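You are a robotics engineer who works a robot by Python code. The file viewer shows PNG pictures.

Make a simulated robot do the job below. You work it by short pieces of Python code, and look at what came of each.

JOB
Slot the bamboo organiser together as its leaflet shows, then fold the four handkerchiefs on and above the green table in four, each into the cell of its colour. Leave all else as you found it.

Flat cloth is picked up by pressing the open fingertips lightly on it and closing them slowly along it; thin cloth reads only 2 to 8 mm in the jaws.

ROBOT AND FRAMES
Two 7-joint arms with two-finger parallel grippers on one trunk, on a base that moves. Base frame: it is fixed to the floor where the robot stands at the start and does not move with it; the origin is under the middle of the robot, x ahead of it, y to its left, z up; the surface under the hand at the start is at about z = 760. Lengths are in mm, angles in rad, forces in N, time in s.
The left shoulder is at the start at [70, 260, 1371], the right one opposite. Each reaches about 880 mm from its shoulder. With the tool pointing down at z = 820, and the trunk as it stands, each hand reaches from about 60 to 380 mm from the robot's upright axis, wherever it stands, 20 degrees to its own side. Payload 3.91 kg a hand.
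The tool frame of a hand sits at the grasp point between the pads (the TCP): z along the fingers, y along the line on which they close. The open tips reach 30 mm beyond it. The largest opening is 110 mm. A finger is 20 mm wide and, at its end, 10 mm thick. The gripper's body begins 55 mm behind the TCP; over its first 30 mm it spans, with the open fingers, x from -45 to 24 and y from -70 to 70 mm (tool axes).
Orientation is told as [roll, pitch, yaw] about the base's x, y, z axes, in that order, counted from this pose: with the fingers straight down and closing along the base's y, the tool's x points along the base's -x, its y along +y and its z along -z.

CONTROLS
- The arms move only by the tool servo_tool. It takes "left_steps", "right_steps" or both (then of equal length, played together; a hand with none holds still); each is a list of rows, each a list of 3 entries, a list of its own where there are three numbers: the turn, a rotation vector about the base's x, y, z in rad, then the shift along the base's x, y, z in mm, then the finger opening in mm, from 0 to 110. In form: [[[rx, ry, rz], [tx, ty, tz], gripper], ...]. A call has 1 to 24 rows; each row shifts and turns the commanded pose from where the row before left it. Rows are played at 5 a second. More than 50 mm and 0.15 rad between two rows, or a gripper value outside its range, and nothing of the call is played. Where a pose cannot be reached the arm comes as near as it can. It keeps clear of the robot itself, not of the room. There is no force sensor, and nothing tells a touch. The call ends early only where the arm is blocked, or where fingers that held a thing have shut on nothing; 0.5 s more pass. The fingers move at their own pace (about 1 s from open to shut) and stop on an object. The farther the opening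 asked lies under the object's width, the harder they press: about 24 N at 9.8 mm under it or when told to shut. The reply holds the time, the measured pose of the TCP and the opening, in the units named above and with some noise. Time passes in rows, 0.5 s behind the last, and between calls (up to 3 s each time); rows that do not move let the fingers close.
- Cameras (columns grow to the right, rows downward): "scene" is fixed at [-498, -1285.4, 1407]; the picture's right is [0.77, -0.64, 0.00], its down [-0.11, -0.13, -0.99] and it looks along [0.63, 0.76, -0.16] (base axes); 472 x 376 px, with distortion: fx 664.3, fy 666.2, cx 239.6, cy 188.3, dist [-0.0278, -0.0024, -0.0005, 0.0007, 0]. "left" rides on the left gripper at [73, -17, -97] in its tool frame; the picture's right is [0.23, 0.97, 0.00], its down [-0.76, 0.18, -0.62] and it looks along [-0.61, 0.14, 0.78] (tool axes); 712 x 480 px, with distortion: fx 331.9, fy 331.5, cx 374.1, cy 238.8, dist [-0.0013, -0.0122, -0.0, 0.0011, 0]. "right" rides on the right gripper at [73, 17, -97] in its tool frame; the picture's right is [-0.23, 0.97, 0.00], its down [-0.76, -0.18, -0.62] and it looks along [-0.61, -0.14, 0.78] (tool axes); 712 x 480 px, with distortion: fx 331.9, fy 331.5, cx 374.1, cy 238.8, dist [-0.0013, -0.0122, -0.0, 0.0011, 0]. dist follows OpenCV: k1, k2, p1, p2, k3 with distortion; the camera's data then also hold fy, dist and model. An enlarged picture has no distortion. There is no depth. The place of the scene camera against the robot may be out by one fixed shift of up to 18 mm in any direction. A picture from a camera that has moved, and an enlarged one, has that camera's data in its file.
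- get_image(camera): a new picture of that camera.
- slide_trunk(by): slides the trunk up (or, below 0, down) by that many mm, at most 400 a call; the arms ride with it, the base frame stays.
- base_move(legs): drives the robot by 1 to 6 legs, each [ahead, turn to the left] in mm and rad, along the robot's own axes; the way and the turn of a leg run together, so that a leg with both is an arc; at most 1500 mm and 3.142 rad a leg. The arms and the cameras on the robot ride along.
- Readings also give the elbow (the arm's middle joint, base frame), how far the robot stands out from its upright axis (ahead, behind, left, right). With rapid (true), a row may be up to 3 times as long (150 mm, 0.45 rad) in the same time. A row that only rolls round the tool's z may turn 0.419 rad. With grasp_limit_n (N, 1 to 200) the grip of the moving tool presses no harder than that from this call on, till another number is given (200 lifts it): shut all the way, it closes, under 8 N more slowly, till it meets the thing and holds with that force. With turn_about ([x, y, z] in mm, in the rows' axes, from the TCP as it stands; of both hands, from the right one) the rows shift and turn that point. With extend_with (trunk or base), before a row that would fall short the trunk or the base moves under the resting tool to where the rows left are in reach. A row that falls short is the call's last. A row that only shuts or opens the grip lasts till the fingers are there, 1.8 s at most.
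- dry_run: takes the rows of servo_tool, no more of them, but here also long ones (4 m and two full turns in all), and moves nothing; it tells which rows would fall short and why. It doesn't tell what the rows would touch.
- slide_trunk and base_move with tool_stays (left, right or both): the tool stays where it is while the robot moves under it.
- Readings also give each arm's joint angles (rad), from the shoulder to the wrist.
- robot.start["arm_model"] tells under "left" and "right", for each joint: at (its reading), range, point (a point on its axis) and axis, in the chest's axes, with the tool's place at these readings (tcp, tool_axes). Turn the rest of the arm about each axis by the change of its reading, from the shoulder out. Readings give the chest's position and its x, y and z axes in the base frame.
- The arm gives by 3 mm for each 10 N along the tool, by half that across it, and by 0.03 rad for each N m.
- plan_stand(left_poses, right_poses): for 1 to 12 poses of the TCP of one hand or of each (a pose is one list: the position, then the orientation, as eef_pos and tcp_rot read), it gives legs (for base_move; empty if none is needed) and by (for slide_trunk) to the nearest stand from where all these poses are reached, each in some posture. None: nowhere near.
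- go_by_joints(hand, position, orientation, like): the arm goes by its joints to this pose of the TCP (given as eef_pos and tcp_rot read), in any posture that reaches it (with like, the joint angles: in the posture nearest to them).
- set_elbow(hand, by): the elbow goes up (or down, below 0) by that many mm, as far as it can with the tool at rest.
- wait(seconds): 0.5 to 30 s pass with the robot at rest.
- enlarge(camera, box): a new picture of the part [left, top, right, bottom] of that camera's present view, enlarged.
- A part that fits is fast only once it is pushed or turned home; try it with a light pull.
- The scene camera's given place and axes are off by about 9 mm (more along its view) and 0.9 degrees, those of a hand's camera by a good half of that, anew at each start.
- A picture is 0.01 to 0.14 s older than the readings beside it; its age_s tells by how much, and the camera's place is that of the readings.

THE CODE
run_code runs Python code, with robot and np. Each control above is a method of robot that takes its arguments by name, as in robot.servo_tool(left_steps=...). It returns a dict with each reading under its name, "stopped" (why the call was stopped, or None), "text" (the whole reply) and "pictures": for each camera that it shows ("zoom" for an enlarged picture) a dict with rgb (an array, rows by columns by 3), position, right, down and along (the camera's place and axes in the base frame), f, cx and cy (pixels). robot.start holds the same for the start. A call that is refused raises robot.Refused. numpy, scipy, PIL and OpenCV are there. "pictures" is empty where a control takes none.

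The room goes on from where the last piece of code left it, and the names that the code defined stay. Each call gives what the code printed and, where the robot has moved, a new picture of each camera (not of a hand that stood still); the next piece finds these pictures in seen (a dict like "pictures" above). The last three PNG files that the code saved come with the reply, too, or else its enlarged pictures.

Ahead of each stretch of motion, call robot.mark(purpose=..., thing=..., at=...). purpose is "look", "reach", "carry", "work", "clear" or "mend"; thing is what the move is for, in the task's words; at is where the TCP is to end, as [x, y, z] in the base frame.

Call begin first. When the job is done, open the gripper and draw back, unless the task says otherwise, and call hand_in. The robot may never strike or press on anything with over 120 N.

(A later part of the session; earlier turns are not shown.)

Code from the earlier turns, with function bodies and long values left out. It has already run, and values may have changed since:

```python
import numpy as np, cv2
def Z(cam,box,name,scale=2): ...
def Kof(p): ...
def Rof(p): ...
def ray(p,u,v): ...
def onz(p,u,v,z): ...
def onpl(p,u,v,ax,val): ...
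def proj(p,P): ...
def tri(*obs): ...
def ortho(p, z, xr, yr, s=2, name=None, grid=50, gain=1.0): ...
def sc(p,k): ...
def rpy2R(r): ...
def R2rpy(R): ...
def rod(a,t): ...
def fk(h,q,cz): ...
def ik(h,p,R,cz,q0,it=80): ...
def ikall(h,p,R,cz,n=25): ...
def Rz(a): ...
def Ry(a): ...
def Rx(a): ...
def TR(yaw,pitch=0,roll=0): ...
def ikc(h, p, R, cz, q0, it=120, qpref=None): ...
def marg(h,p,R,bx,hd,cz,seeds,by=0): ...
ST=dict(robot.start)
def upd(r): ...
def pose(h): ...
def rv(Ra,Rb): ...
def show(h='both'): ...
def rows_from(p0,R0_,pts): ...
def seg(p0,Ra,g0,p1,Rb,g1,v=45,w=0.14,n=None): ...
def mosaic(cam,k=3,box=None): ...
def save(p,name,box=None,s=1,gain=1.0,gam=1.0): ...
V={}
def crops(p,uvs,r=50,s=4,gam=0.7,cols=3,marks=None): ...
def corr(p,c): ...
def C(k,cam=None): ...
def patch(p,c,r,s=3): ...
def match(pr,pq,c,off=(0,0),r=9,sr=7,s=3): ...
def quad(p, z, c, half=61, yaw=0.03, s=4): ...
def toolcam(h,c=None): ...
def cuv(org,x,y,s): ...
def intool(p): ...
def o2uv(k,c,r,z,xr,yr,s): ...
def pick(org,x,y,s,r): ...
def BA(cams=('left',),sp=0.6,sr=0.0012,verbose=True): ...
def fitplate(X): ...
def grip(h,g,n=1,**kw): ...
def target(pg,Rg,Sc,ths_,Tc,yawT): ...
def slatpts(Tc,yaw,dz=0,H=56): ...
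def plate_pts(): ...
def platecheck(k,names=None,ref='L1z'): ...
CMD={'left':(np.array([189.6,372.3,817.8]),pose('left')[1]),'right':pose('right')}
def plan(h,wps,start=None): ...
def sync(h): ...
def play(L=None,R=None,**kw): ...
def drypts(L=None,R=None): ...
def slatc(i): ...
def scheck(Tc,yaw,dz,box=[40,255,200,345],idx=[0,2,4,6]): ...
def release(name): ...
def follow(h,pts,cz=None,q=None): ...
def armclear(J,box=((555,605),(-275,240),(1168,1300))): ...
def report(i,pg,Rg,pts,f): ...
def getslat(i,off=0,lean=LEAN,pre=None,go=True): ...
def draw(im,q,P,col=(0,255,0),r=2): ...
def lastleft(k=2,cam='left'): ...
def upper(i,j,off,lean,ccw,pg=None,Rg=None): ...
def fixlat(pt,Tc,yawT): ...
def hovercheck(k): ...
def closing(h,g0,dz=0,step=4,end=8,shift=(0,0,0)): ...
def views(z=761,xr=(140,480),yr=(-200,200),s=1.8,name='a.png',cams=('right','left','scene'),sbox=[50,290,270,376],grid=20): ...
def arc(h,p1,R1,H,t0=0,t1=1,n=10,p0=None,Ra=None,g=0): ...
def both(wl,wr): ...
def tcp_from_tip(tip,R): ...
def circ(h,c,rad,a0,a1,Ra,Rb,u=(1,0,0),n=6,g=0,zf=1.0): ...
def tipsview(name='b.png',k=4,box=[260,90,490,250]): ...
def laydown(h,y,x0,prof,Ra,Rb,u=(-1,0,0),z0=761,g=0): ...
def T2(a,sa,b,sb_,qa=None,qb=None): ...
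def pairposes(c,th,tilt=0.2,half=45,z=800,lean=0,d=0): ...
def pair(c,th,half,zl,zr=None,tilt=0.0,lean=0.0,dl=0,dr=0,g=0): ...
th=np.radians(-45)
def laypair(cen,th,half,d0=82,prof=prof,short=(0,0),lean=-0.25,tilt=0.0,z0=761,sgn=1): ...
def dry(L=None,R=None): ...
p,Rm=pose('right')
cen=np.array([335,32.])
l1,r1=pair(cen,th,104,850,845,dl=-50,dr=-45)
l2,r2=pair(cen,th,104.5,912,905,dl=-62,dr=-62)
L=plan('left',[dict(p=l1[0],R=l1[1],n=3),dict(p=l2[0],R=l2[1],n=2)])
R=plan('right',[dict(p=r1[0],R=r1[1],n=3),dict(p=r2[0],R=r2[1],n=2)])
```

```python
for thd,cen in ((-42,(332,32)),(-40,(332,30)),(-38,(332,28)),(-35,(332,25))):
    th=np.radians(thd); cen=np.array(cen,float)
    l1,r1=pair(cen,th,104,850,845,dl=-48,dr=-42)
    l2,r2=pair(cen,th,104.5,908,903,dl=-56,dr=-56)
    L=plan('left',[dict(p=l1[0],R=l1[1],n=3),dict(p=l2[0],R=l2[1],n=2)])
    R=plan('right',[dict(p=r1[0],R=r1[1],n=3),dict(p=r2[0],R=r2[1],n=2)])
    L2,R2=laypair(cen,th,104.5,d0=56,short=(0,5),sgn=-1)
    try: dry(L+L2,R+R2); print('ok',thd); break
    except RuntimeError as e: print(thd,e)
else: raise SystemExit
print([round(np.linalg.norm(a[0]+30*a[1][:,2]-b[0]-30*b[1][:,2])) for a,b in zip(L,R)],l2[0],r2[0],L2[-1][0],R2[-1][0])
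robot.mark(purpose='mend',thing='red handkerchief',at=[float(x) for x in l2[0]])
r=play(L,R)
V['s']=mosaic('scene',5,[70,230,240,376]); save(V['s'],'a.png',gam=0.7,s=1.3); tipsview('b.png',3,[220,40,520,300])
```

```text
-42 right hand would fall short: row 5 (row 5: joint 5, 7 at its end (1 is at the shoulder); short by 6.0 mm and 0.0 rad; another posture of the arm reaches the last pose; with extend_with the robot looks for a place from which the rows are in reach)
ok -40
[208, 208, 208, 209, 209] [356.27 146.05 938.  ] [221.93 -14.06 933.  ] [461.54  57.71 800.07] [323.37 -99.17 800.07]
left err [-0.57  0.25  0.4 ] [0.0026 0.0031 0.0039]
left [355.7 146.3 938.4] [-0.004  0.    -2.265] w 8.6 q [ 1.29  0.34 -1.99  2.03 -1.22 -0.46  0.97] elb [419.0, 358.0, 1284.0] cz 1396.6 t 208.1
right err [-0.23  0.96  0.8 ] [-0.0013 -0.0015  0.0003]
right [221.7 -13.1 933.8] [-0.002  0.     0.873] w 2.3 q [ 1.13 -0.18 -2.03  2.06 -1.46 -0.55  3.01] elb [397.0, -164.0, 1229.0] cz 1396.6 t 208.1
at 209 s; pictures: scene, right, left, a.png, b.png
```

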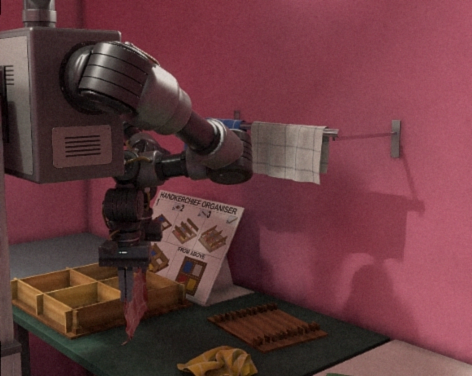

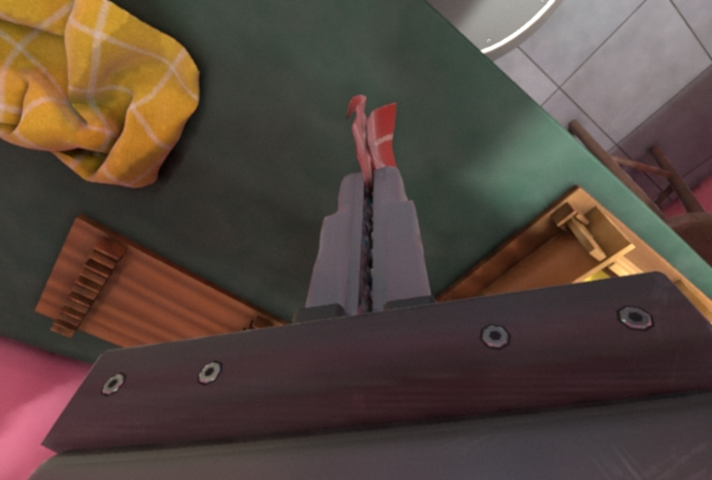

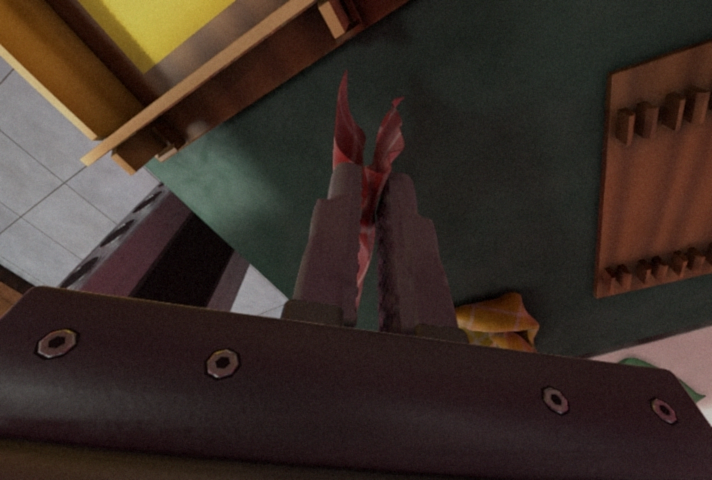

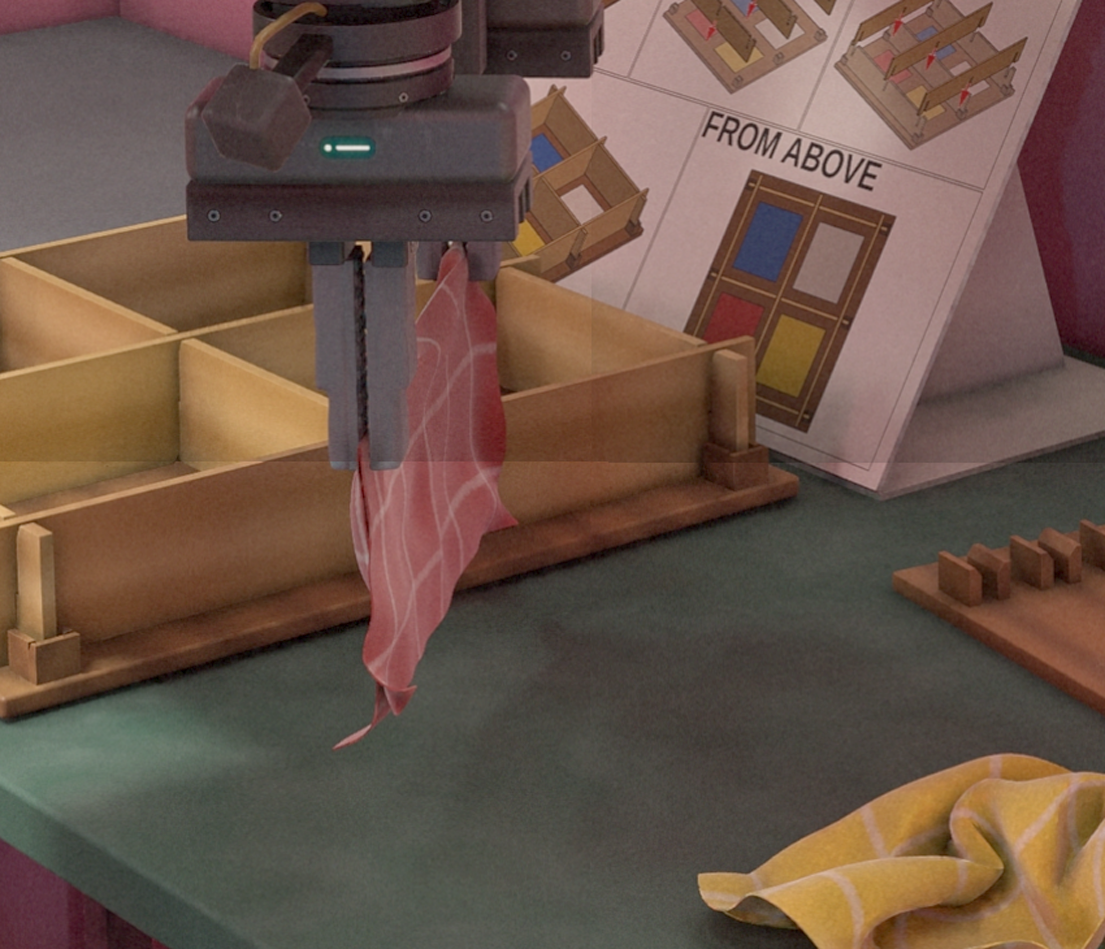

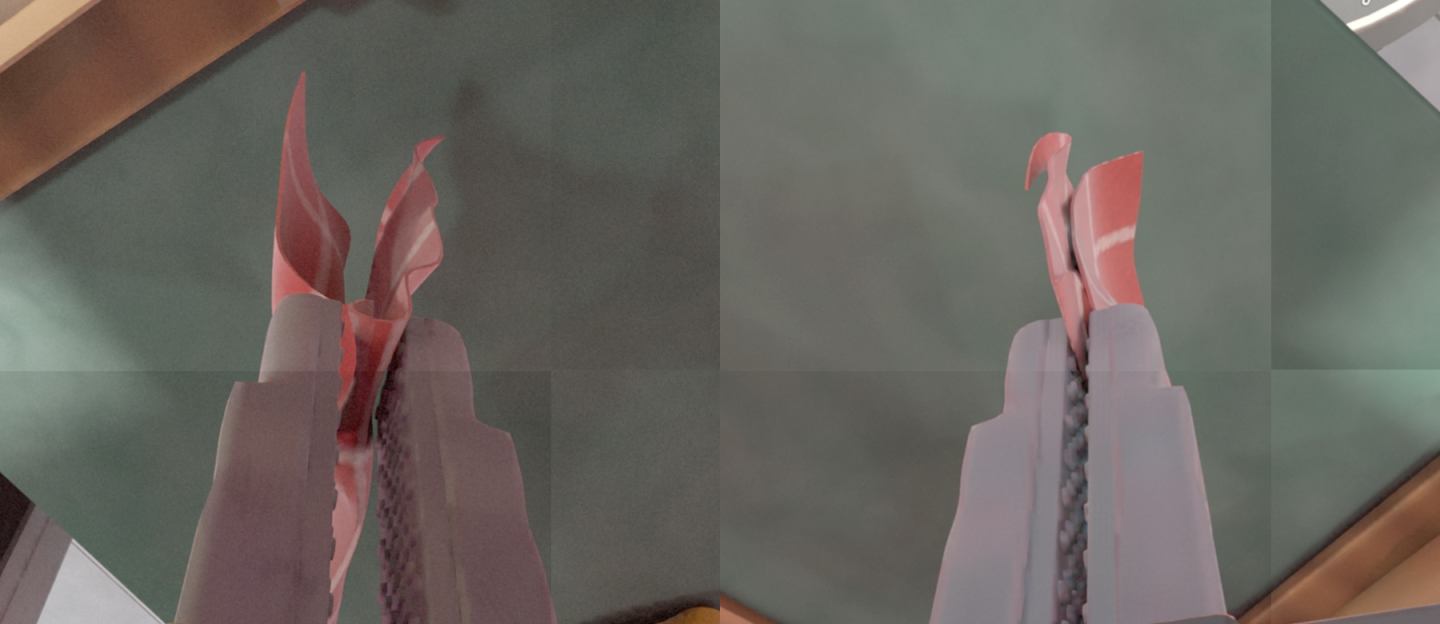

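```python
L2,R2=laypair(cen,th,104.5,d0=58,short=(0,5),sgn=-1)
dry(L2,R2)
r=play(L2,R2)
V['lz']=mosaic('left',3,[130,60,560,345]); save(V['lz'],'a.png',gam=0.6,s=0.9)
V['sz']=mosaic('scene',6,[110,295,220,375]); save(V['sz'],'b.png',gam=0.6,s=2)
V['rz']=mosaic('right',3,[260,60,660,330]); save(V['rz'],'c.png',gam=0.7,s=0.9)
```

```text
left err [-0.71 -0.4   1.23] [0.0045 0.0054 0.0019]
left [459.3  58.6 801.3] [-0.257  0.    -2.267] w 8.8 q [ 1.05 -0.24 -2.16  0.6  -1.15  0.12  0.29] elb [375.0, 146.0, 1202.0] cz 1396.9 t 211.4
right err [-0.34  0.49  0.83] [-0.001  -0.0043  0.0003]
right [321.5 -97.4 800.9] [ 0.246 -0.002  0.873] w 2.3 q [ 1.    0.28 -2.04  1.57 -0.84 -0.31  1.91] elb [376.0, -337.1, 1186.0] cz 1396.9 t 211.4
at 212 s; pictures: scene, right, left, a.png, b.png, c.png
```

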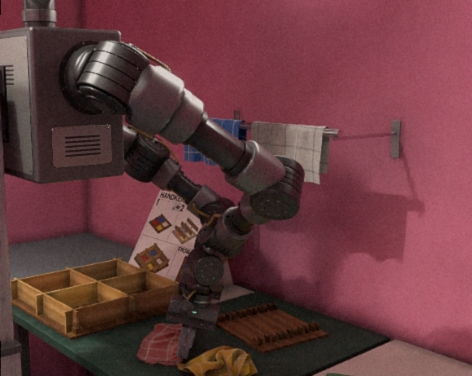

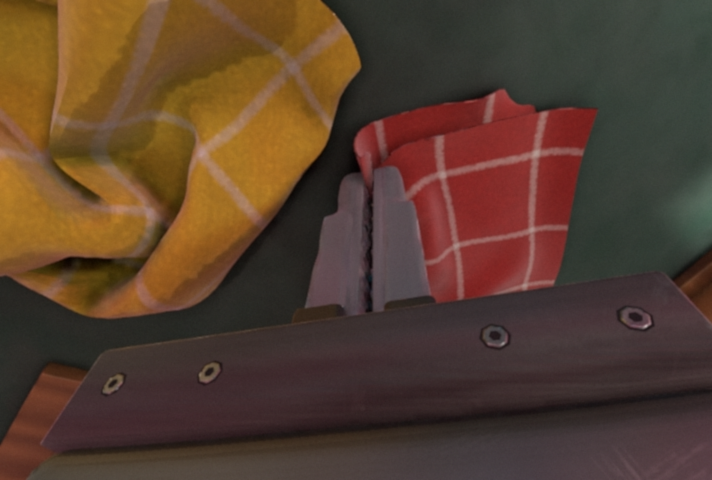

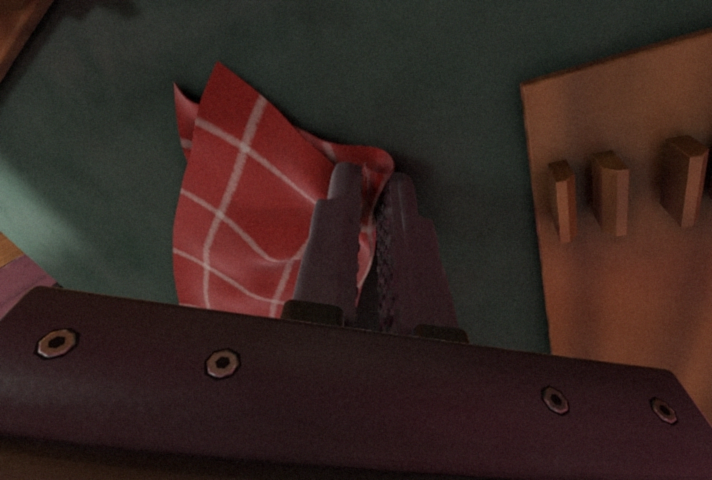

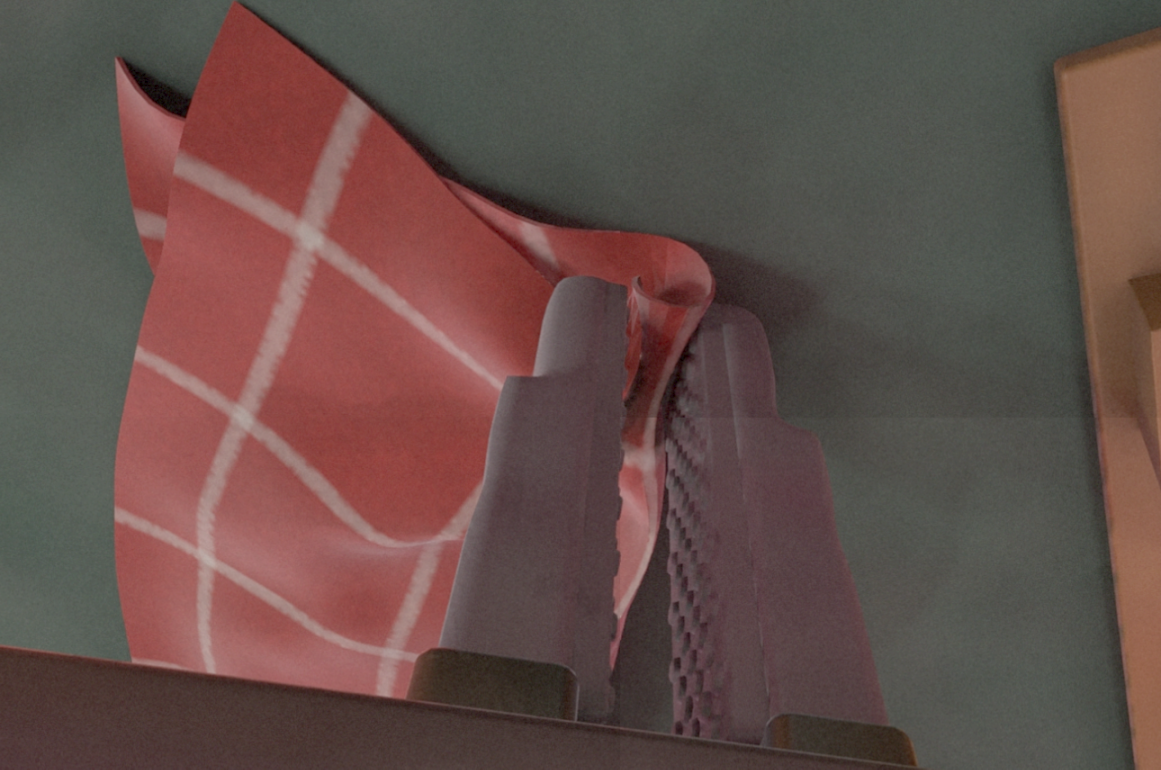

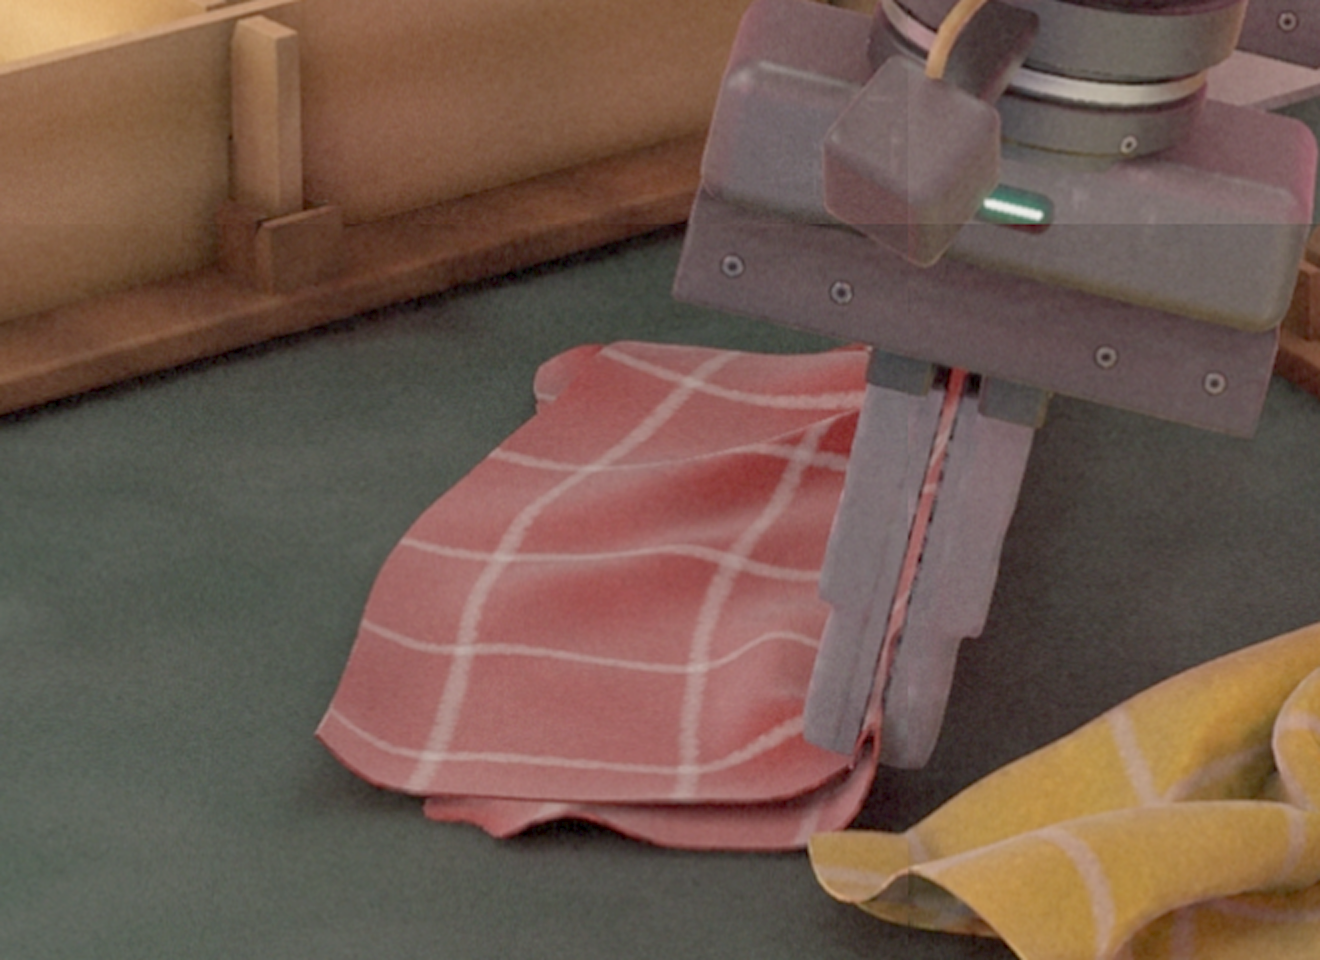

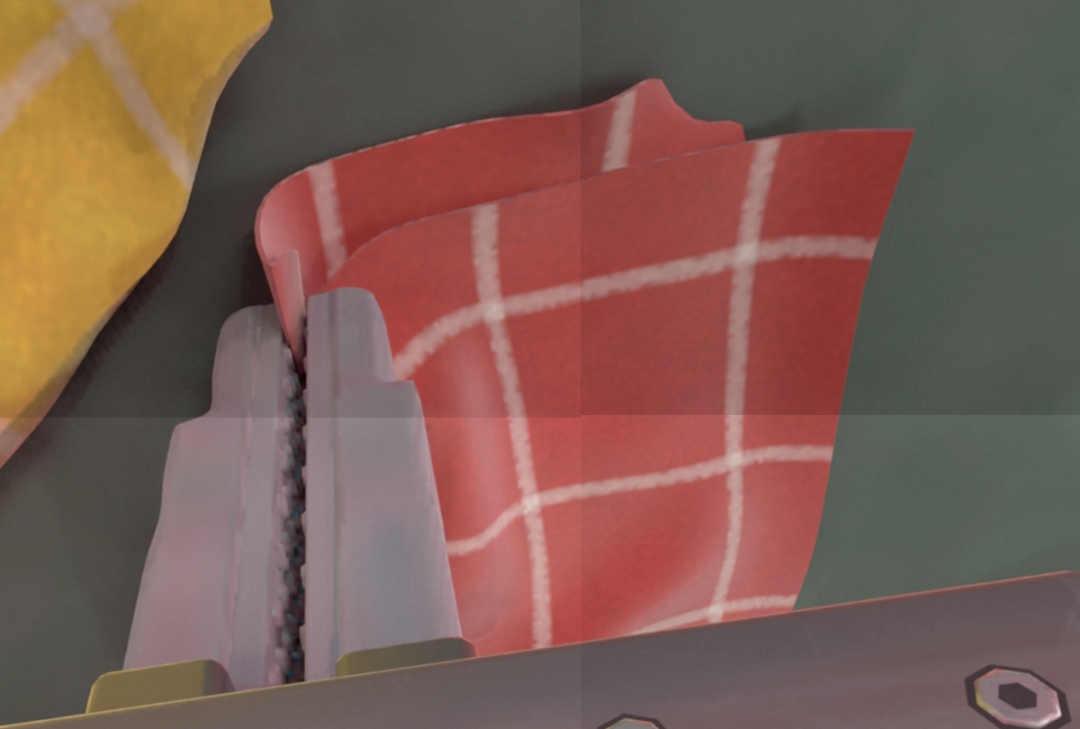

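```python
qr=C('rz'); ql=C('lz')
f_=Rz(th)@np.array([1,0,0.]); u_=Rz(th)@np.array([0,1,0.])
def fu(P): d=np.array(P)-[cen[0],cen[1],0]; return np.round([d@f_,d@u_],1)
for n,uv,z in [('top corner',(913,130),766),('top100',(767,142),766),('bot100',(627,95),762),('bot end',(740,125),762),('top50',(485,205),766),('bot50',(318,168),762),('top 25x100',(745,252),765),('top75x100',(737,460),765),('top125x100',(716,610),765)]:
    P=onz(qr,uv[0]/0.9,uv[1]/0.9,z); print(n,np.round(P),fu(P))
for n,uv,z in [('top corner',(237,3),765),('bot corner',(118,58),765),('25x100',(308,237),765),('75x100',(243,420),765),('125x100',(206,555),765)]:
    P=onz(ql,uv[0]/0.9,uv[1]/0.9,z); print(n,np.round(P),fu(P))
for h in ('left','right'):
    p,Rm=pose(h); print(h,fu(p+30*Rm[:,2]))
```

```text
top corner [230. -22. 766.] [ -44.6 -105.3]
top100 [248. -45. 766.] [ -16.6 -111.6]
bot100 [256. -70. 762.] [   6.1 -124.9]
bot end [248. -48. 762.] [ -14.2 -114.1]
top50 [282. -80. 766.] [  32.9 -116.3]
bot50 [ 293. -105.  762.] [  57.3 -128.7]
top 25x100 [262. -31. 765.] [-14.9 -91.9]
top75x100 [291.   8. 765.] [-16.9 -42.9]
top125x100 [323.  42. 765.] [-14.7   3.4]
top corner [418. 130. 765.] [  1.1 132.1]
bot corner [393. 134. 765.] [-19.6 118.7]
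25x100 [405.  99. 765.] [11.5 99.6]
75x100 [366.  75. 765.] [-2.9 56.3]
125x100 [330.  50. 765.] [-14.6  13.7]
left [ 71.5 103.7]
right [  66.5 -104.3]
at 212 s; pictures: none, as the robot has not moved
```

```python
robot.mark(purpose='clear',thing='red handkerchief',at=[430,75,850])
l1,r1=pair(cen,th,104.5,772,lean=0.22,dl=72,dr=67,g=24)
l2,r2=pair(cen,th,102,808,lean=0.08,dl=68,dr=62,g=26)
l3,r3=pair(cen,th,92,822,lean=-0.1,dl=35,dr=22,g=26)
L=plan('left',[dict(p=l1[0],R=l1[1],g=24,n=3),dict(p=l2[0],R=l2[1],g=26,n=2),dict(p=l3[0],R=l3[1],n=2)])
R=plan('right',[dict(p=r1[0],R=r1[1],g=24,n=3),dict(p=r2[0],R=r2[1],g=26,n=2),dict(p=r3[0],R=r3[1],n=2)])
dry(L,R); r=play(L,R)
views(z=764,xr=(180,500),yr=(-150,190),s=1.8,sbox=[90,295,230,376])
save(V['cscene'],'b.png',gam=0.65,s=1.8)
```

```text
left err [-0.75  0.5   0.65] [0.0041 0.0018 0.0019]
left [414.9  80.4 852.5] [ 0.096  0.002 -2.267] w 26.2 q [ 1.15  0.19 -2.02  1.58 -0.96 -0.48  0.64] elb [409.0, 305.0, 1232.0] cz 1396.6 t 214.2
right err [-0.12  1.59  1.15] [-0.0032 -0.0038 -0.0017]
right [287.3 -51.1 853. ] [-0.105  0.     0.871] w 24.2 q [ 1.05 -0.03 -2.09  1.77 -1.29 -0.67  2.59] elb [389.0, -221.0, 1195.0] cz 1396.6 t 214.2
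at 214 s; pictures: scene, right, left, a.png, b.png
```

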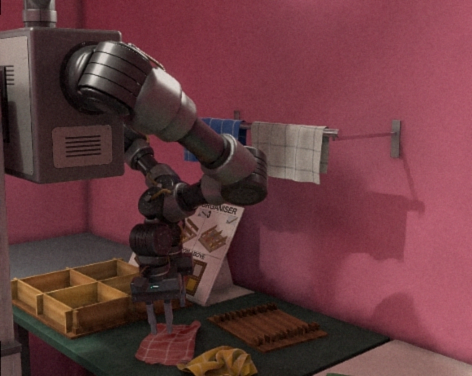

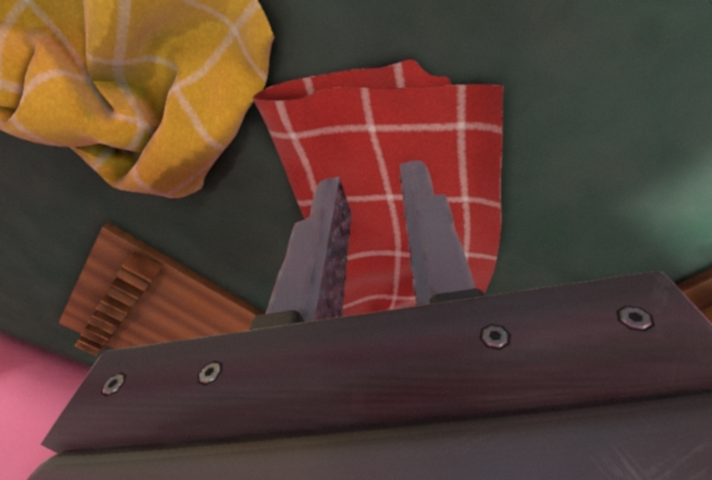

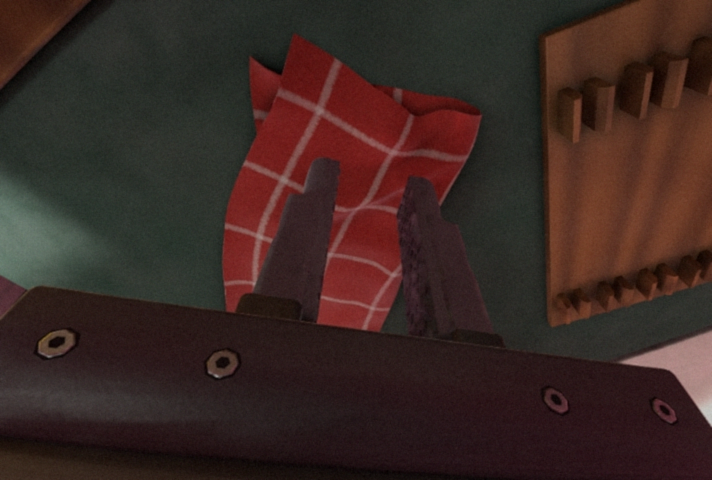

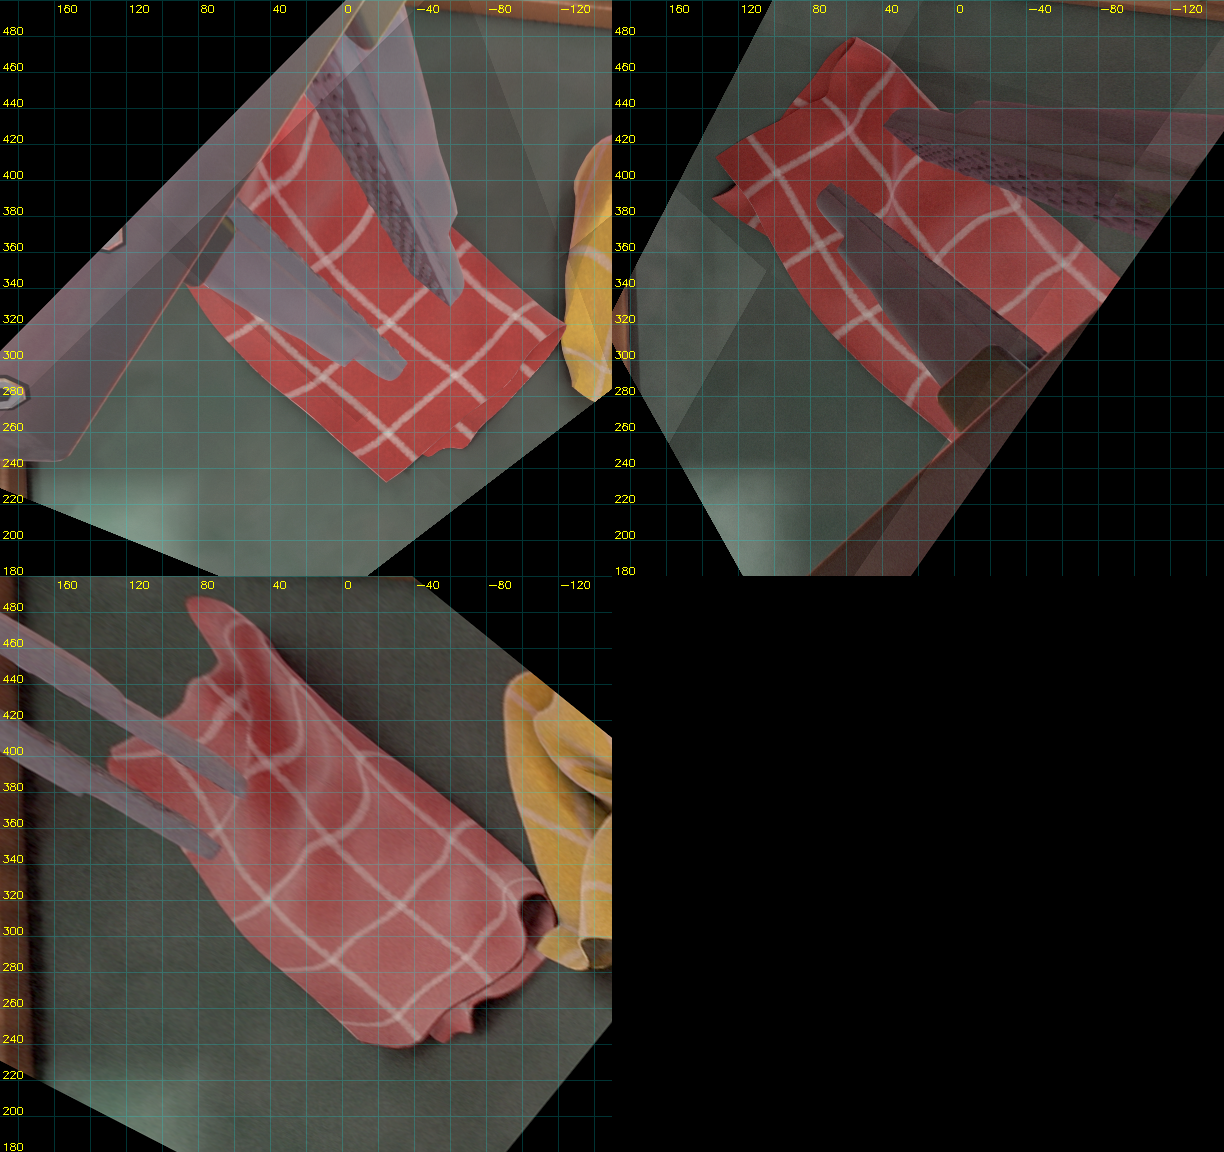

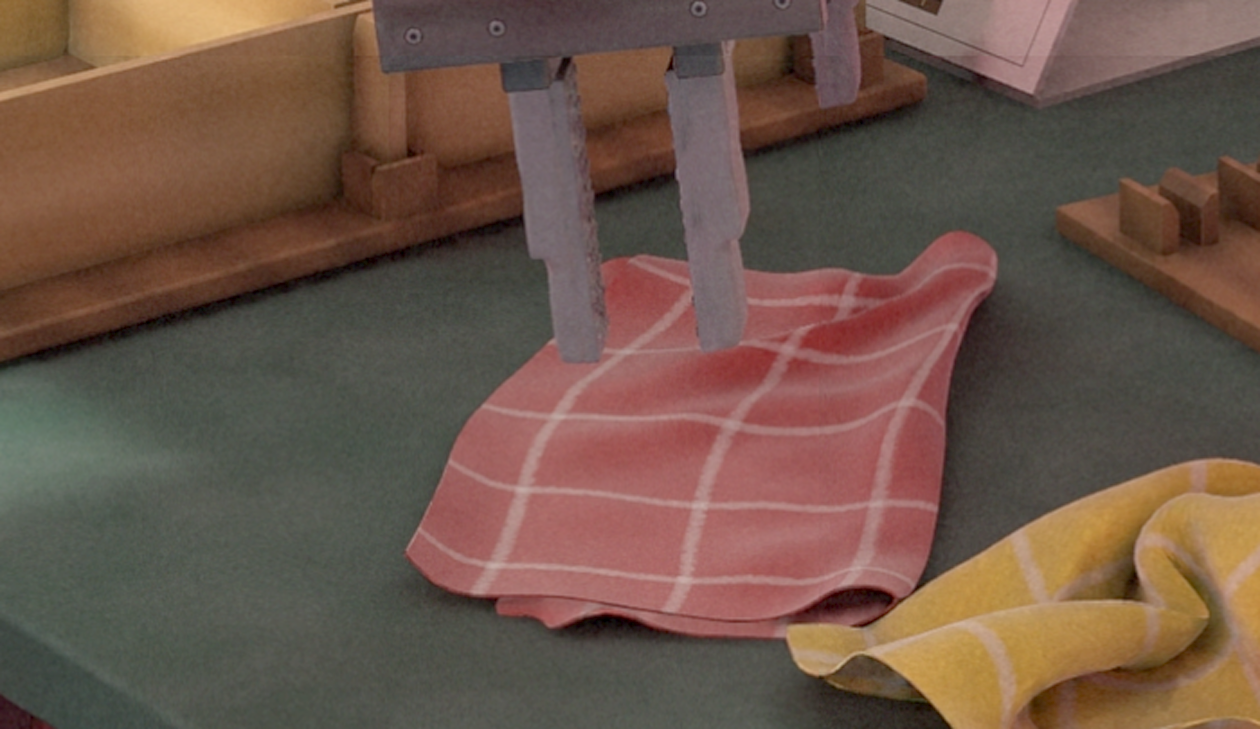

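```python
robot.mark(purpose='work',thing='red handkerchief',at=[405,90,792])
W=[pair(cen,th,92,775,lean=-0.1,dl=35,dr=20,g=26),pair(cen,th,92,761,lean=-0.1,dl=35,dr=20,g=26),pair(cen,th,92,761,lean=-0.1,dl=17,dr=41,g=26),pair(cen,th,88,815,lean=-0.05,dl=17,dr=38,g=26)]
ns=[2,2,4,2]
L=plan('left',[dict(p=w[0][0],R=w[0][1],n=n) for w,n in zip(W,ns)]); R=plan('right',[dict(p=w[1][0],R=w[1][1],n=n) for w,n in zip(W,ns)])
L.insert(4,L[3]);R.insert(4,R[3]); L.insert(9,L[8]);R.insert(9,R[8])
dry(L,R); r=play(L,R)
views(z=764,xr=(180,500),yr=(-150,190),s=1.8,sbox=[90,295,230,376])
save(V['cscene'],'b.png',gam=0.65,s=1.8)
```

```text
left err [ 0.16 -1.75  0.94] [ 0.0017 -0.0027  0.0019]
left [400.6  85.7 845.9] [ 0.051  0.003 -2.267] w 26.2 q [ 1.13  0.19 -2.01  1.58 -1.01 -0.47  0.66] elb [405.0, 303.0, 1223.9] cz 1397.1 t 217.9
right err [ 0.   -0.13  1.14] [-0.0013 -0.0093  0.0003]
right [303.4 -61.  846.1] [-0.058 -0.005  0.873] w 27.0 q [ 1.07  0.04 -2.1   1.75 -1.17 -0.63  2.44] elb [395.0, -247.0, 1202.0] cz 1397.1 t 217.9
at 218 s; pictures: scene, right, left, a.png, b.png
```

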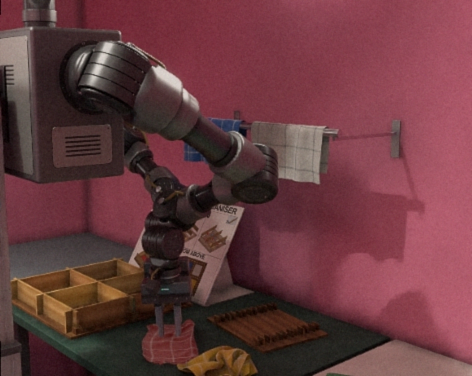

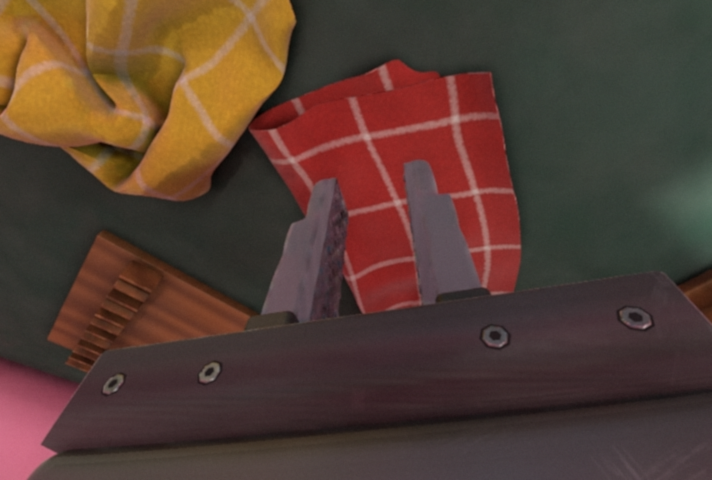

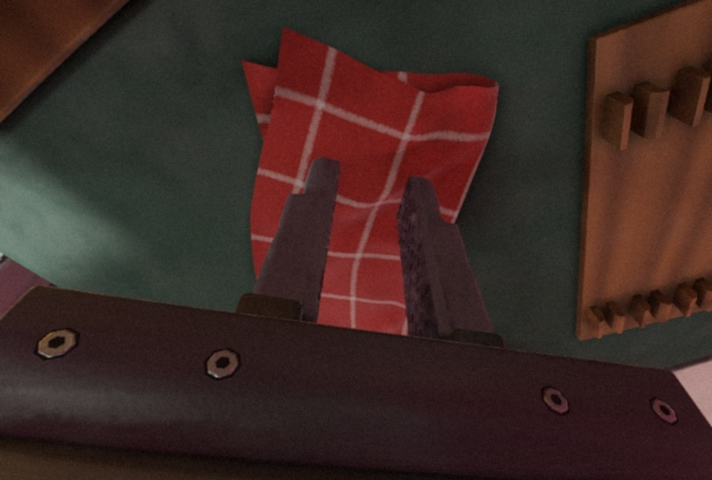

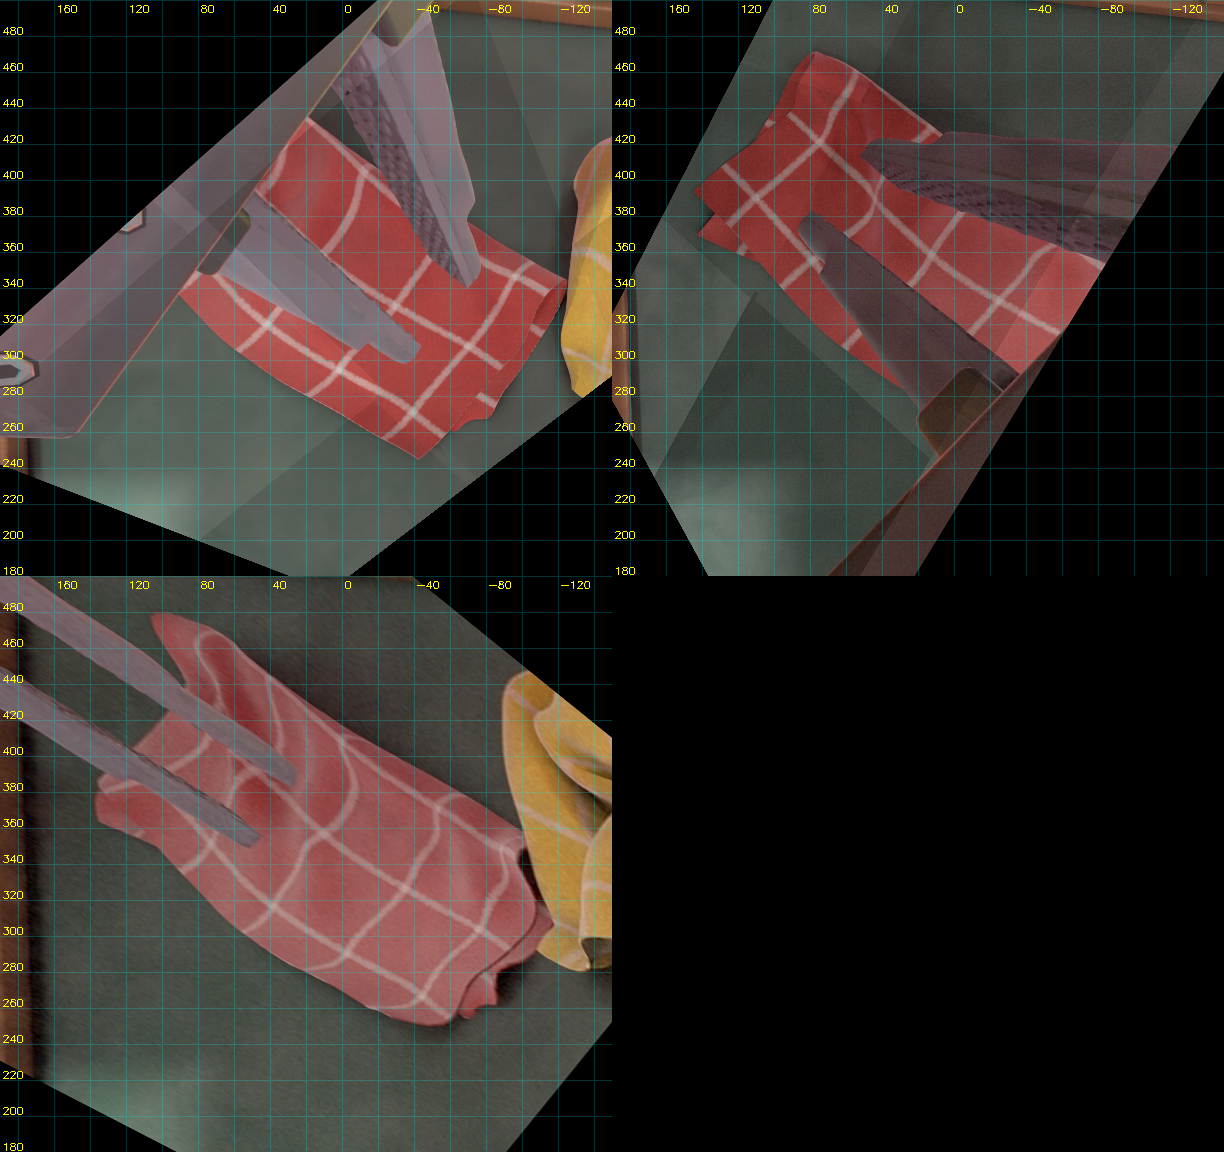

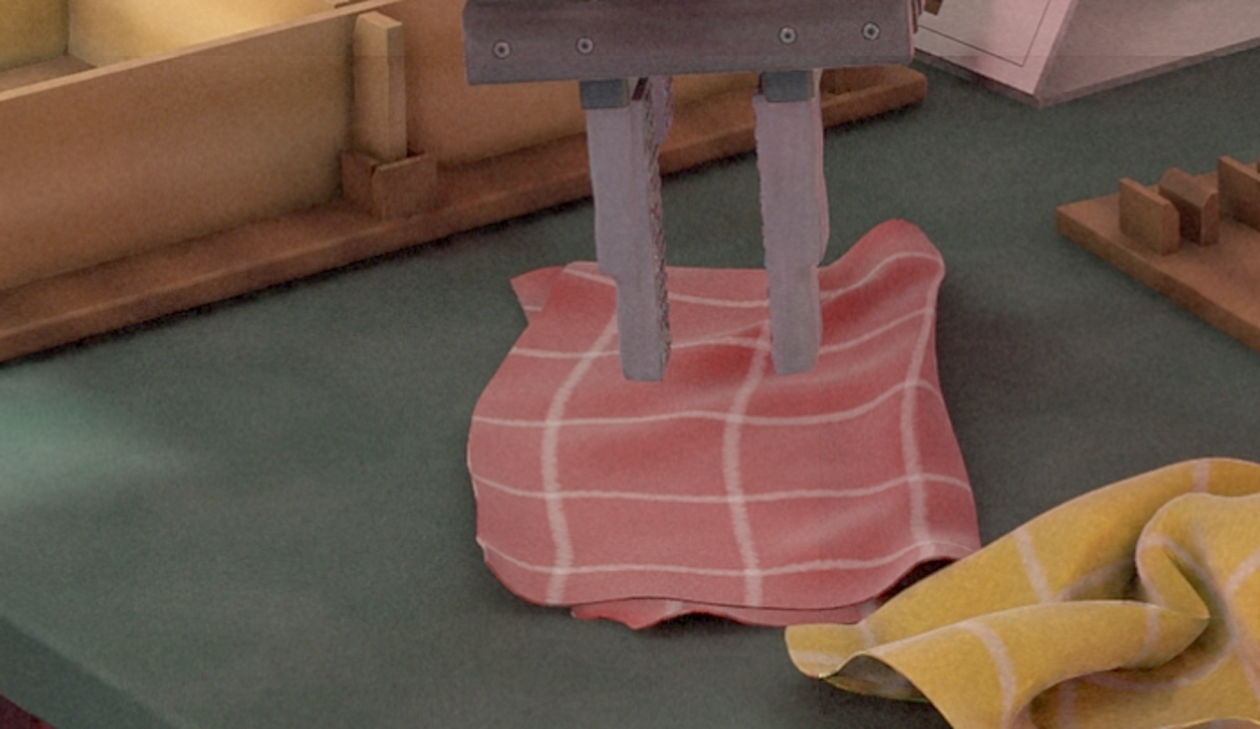

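```python
save(V['cleft'],'a.png',box=[660,380,1560,990],gam=0.6,s=1.3); save(V['cright'],'b.png',box=[800,450,1700,990],gam=0.7,s=1.3)
```

```text
at 218 s; pictures: a.png, b.png
```

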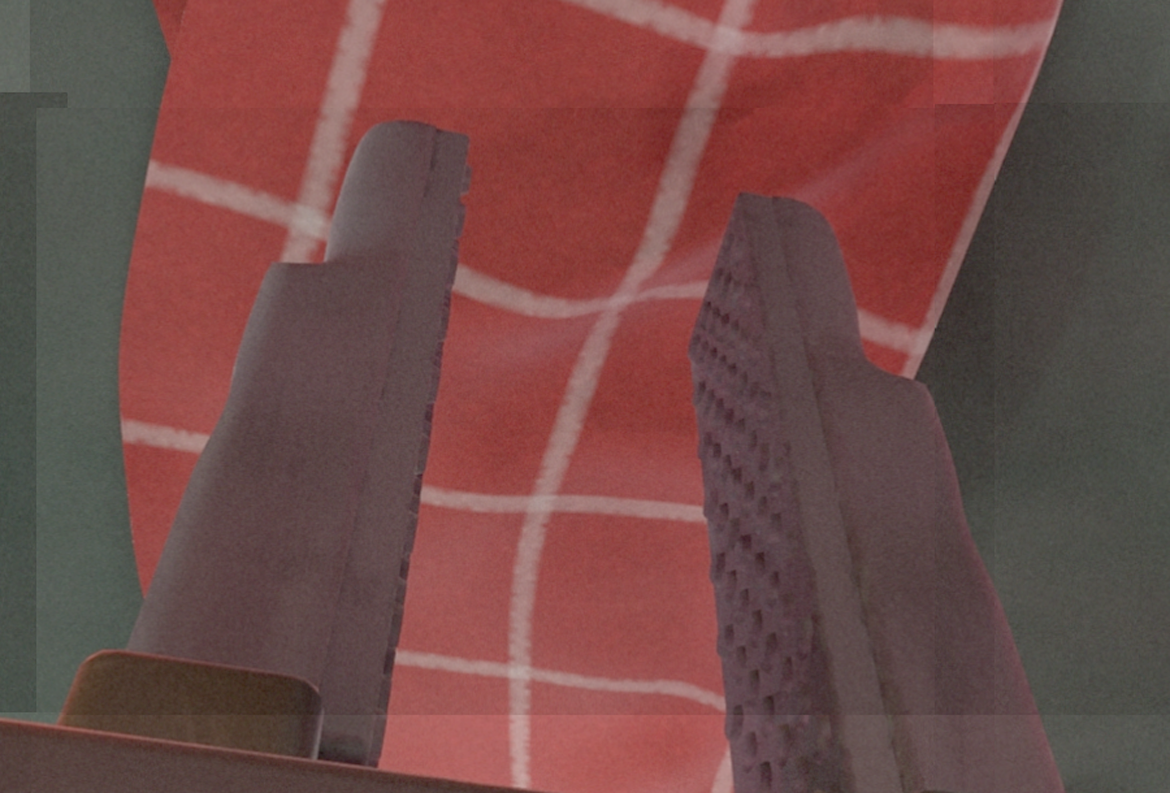

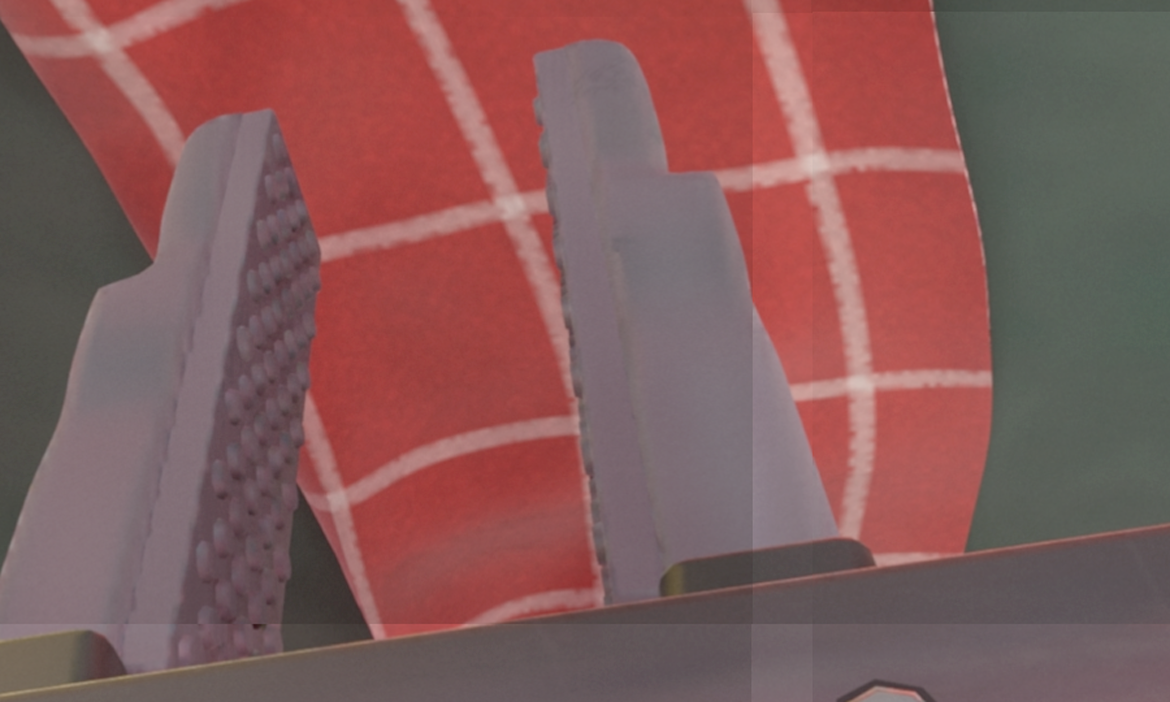

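```python
ql=C('cleft');qr=C('cright');qs_=C('cscene')
def pl_(u,v): return (ql,660+u/1.3,380+v/1.3)
def pr_(u,v): return (qr,800+u/1.3,450+v/1.3)
def ps_(u,v): return (qs_,u/1.8,v/1.8)
E=tri(pl_(123,432),pr_(991,378),ps_(472,418)); print('edge',E)
print('100',tri(pr_(860,383),ps_(550,423)))
print('50',tri(pl_(540,502),ps_(732,415)))
Cc=tri(pr_(337,500),ps_(913,385)); print('centre',Cc)
print('crease edge',tri(pr_(305,490),ps_(942,400)))
print('ends: L crease',onz(ql,*(np.array([498,85])*3),770),'L top',onz(ql,*(np.array([284,28])*3),763),'L bot',onz(ql,*(np.array([243,61])*3),762))
print('R crease',onz(qr,*(np.array([249,126])*3),766),'R top',onz(qr,*(np.array([492,72])*3),764),'R bot',onz(qr,*(np.array([400,60])*3),762))
```

```text
edge (array([305.16,  59.84, 761.87]), [0.2, 0.5, 0.5])
100 (array([321.11,  45.18, 760.51]), [0.6, 0.6])
50 (array([358.19,  12.82, 763.62]), [0.2, 0.2])
centre (array([398.11, -15.52, 771.05]), [0.2, 0.2])
crease edge (array([404.84, -19.28, 766.04]), [0.1, 0.1])
ends: L crease [470.    80.17 770.  ] L top [393.71 144.28 763.  ] L bot [369.37 142.32 762.  ]
R crease [ 342.13 -124.33  766.  ] R top [244.6  -41.91 764.  ] R bot [267.83 -79.69 762.  ]
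at 218 s; pictures: none, as the robot has not moved
```

```python
def pairpath(keys,ns):
    """keys: dicts of pair parameters, interpolated linearly"""
    L=[];R=[]
    for a,b,n in zip(keys[:-1],keys[1:],ns):
        for i in range(1,n+1):
            t=i/n; k={q:(1-t)*np.array(a[q],float)+t*np.array(b[q],float) for q in a}
            l,r_=pair(k['c'],float(k['th']),float(k['half']),float(k['zl']),float(k.get('zr',k['zl'])),tilt=float(k['tilt']),lean=float(k['lean']),g=float(k['g']))
            L.append(l);R.append(r_)
    return L,R
def pairnow():
    (pl,Rl),(pr,Rr)=CMD['left'],CMD['right']; a=pl+30*Rl[:,2]; b=pr+30*Rr[:,2]; d=a-b
    return (a+b)[:2]/2,np.arctan2(-d[0],d[1]),np.linalg.norm(d[:2])/2,a[2],b[2]
c0,t0,h0,zl,zr=pairnow(); print(c0,t0,h0,zl,zr)
pL=np.array([318.2,45.7]);pR=np.array([390,-7.5]); c2=(pL+pR)/2; d=pL-pR; th2=np.arctan2(-d[0],d[1]); h2=np.linalg.norm(d)/2; print(np.degrees(th2),h2)
K=lambda **k:dict(dict(tilt=0.12,lean=0,g=48),**k)
keys=[K(c=c0,th=th+0.04,half=h0,zl=815,tilt=0,lean=-0.05,g=26),K(c=c2,th=0.2,half=62,zl=805,tilt=0.1,g=44),K(c=c2,th=th2,half=h2,zl=783),K(c=c2,th=th2,half=h2,zl=767),K(c=c2,th=th2,half=h2,zl=755.5)]
L,R=pairpath(keys,[7,6,1,2])
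dry(L,R)
robot.mark(purpose='reach',thing='red handkerchief',at=[float(x) for x in L[-1][0]])
r=play(L,R)
save(mosaic('scene',6,[110,295,220,375]),'b.png',gam=0.6,s=2); tipsview('a.png',3,[200,60,560,300])
```

```text
[353.07  12.32] -0.5793749682699058 88.62420662550385 815.0 815.0
53.46351181090411 44.68075648419575
Traceback (most recent call last):
  File "code119", line 20, in <module>
    r=play(L,R)
  File "code33", line 17, in play
    r=upd(robot.servo_tool(**{h+'_steps':x[i:i+24] for h,x in rows.items()},**kw))
          ~~~~~~~~~~~~~~~~^^^^^^^^^^^^^^^^^^^^^^^^^^^^^^^^^^^^^^^^^^^^^^^^^^^^^^^
Refused: row 1 steps farther than a row can; nothing moved
at 218 s; pictures: scene
```

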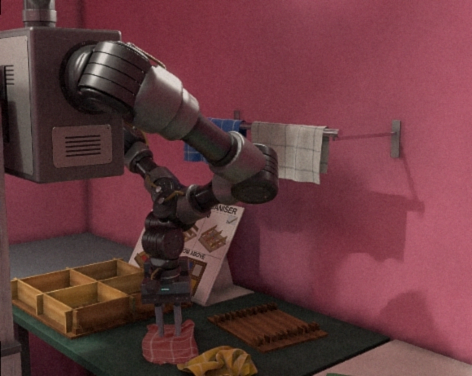

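```python
keys[0]['th']=th+0.01
L,R=pairpath(keys,[7,6,1,2])
dry(L,R)
r=play(L,R)
save(mosaic('scene',6,[110,295,220,375]),'b.png',gam=0.6,s=2); tipsview('a.png',3,[200,60,560,300])
```

```text
left err [ 0.39 -1.34  6.92] [ 0.0024 -0.0018  0.001 ]
left [315.7  46.5 792.2] [ 0.003 -0.12  -0.637] w 47.0 q [ 0.76  0.19 -1.76  1.56 -1.03 -0.85  2.12] elb [327.0, 302.0, 1120.0] cz 1396.4 t 221.6
right err [0.41 0.04 7.12] [-0.0026 -0.0068 -0.0001]
right [393.3  -9.6 792.4] [-0.002 -0.113  2.504] w 47.2 q [ 1.08 -0.07 -2.16  1.19 -0.85 -0.16  0.37] elb [393.0, -208.0, 1204.0] cz 1396.4 t 221.6
at 222 s; pictures: scene, right, left, b.png, a.png
```

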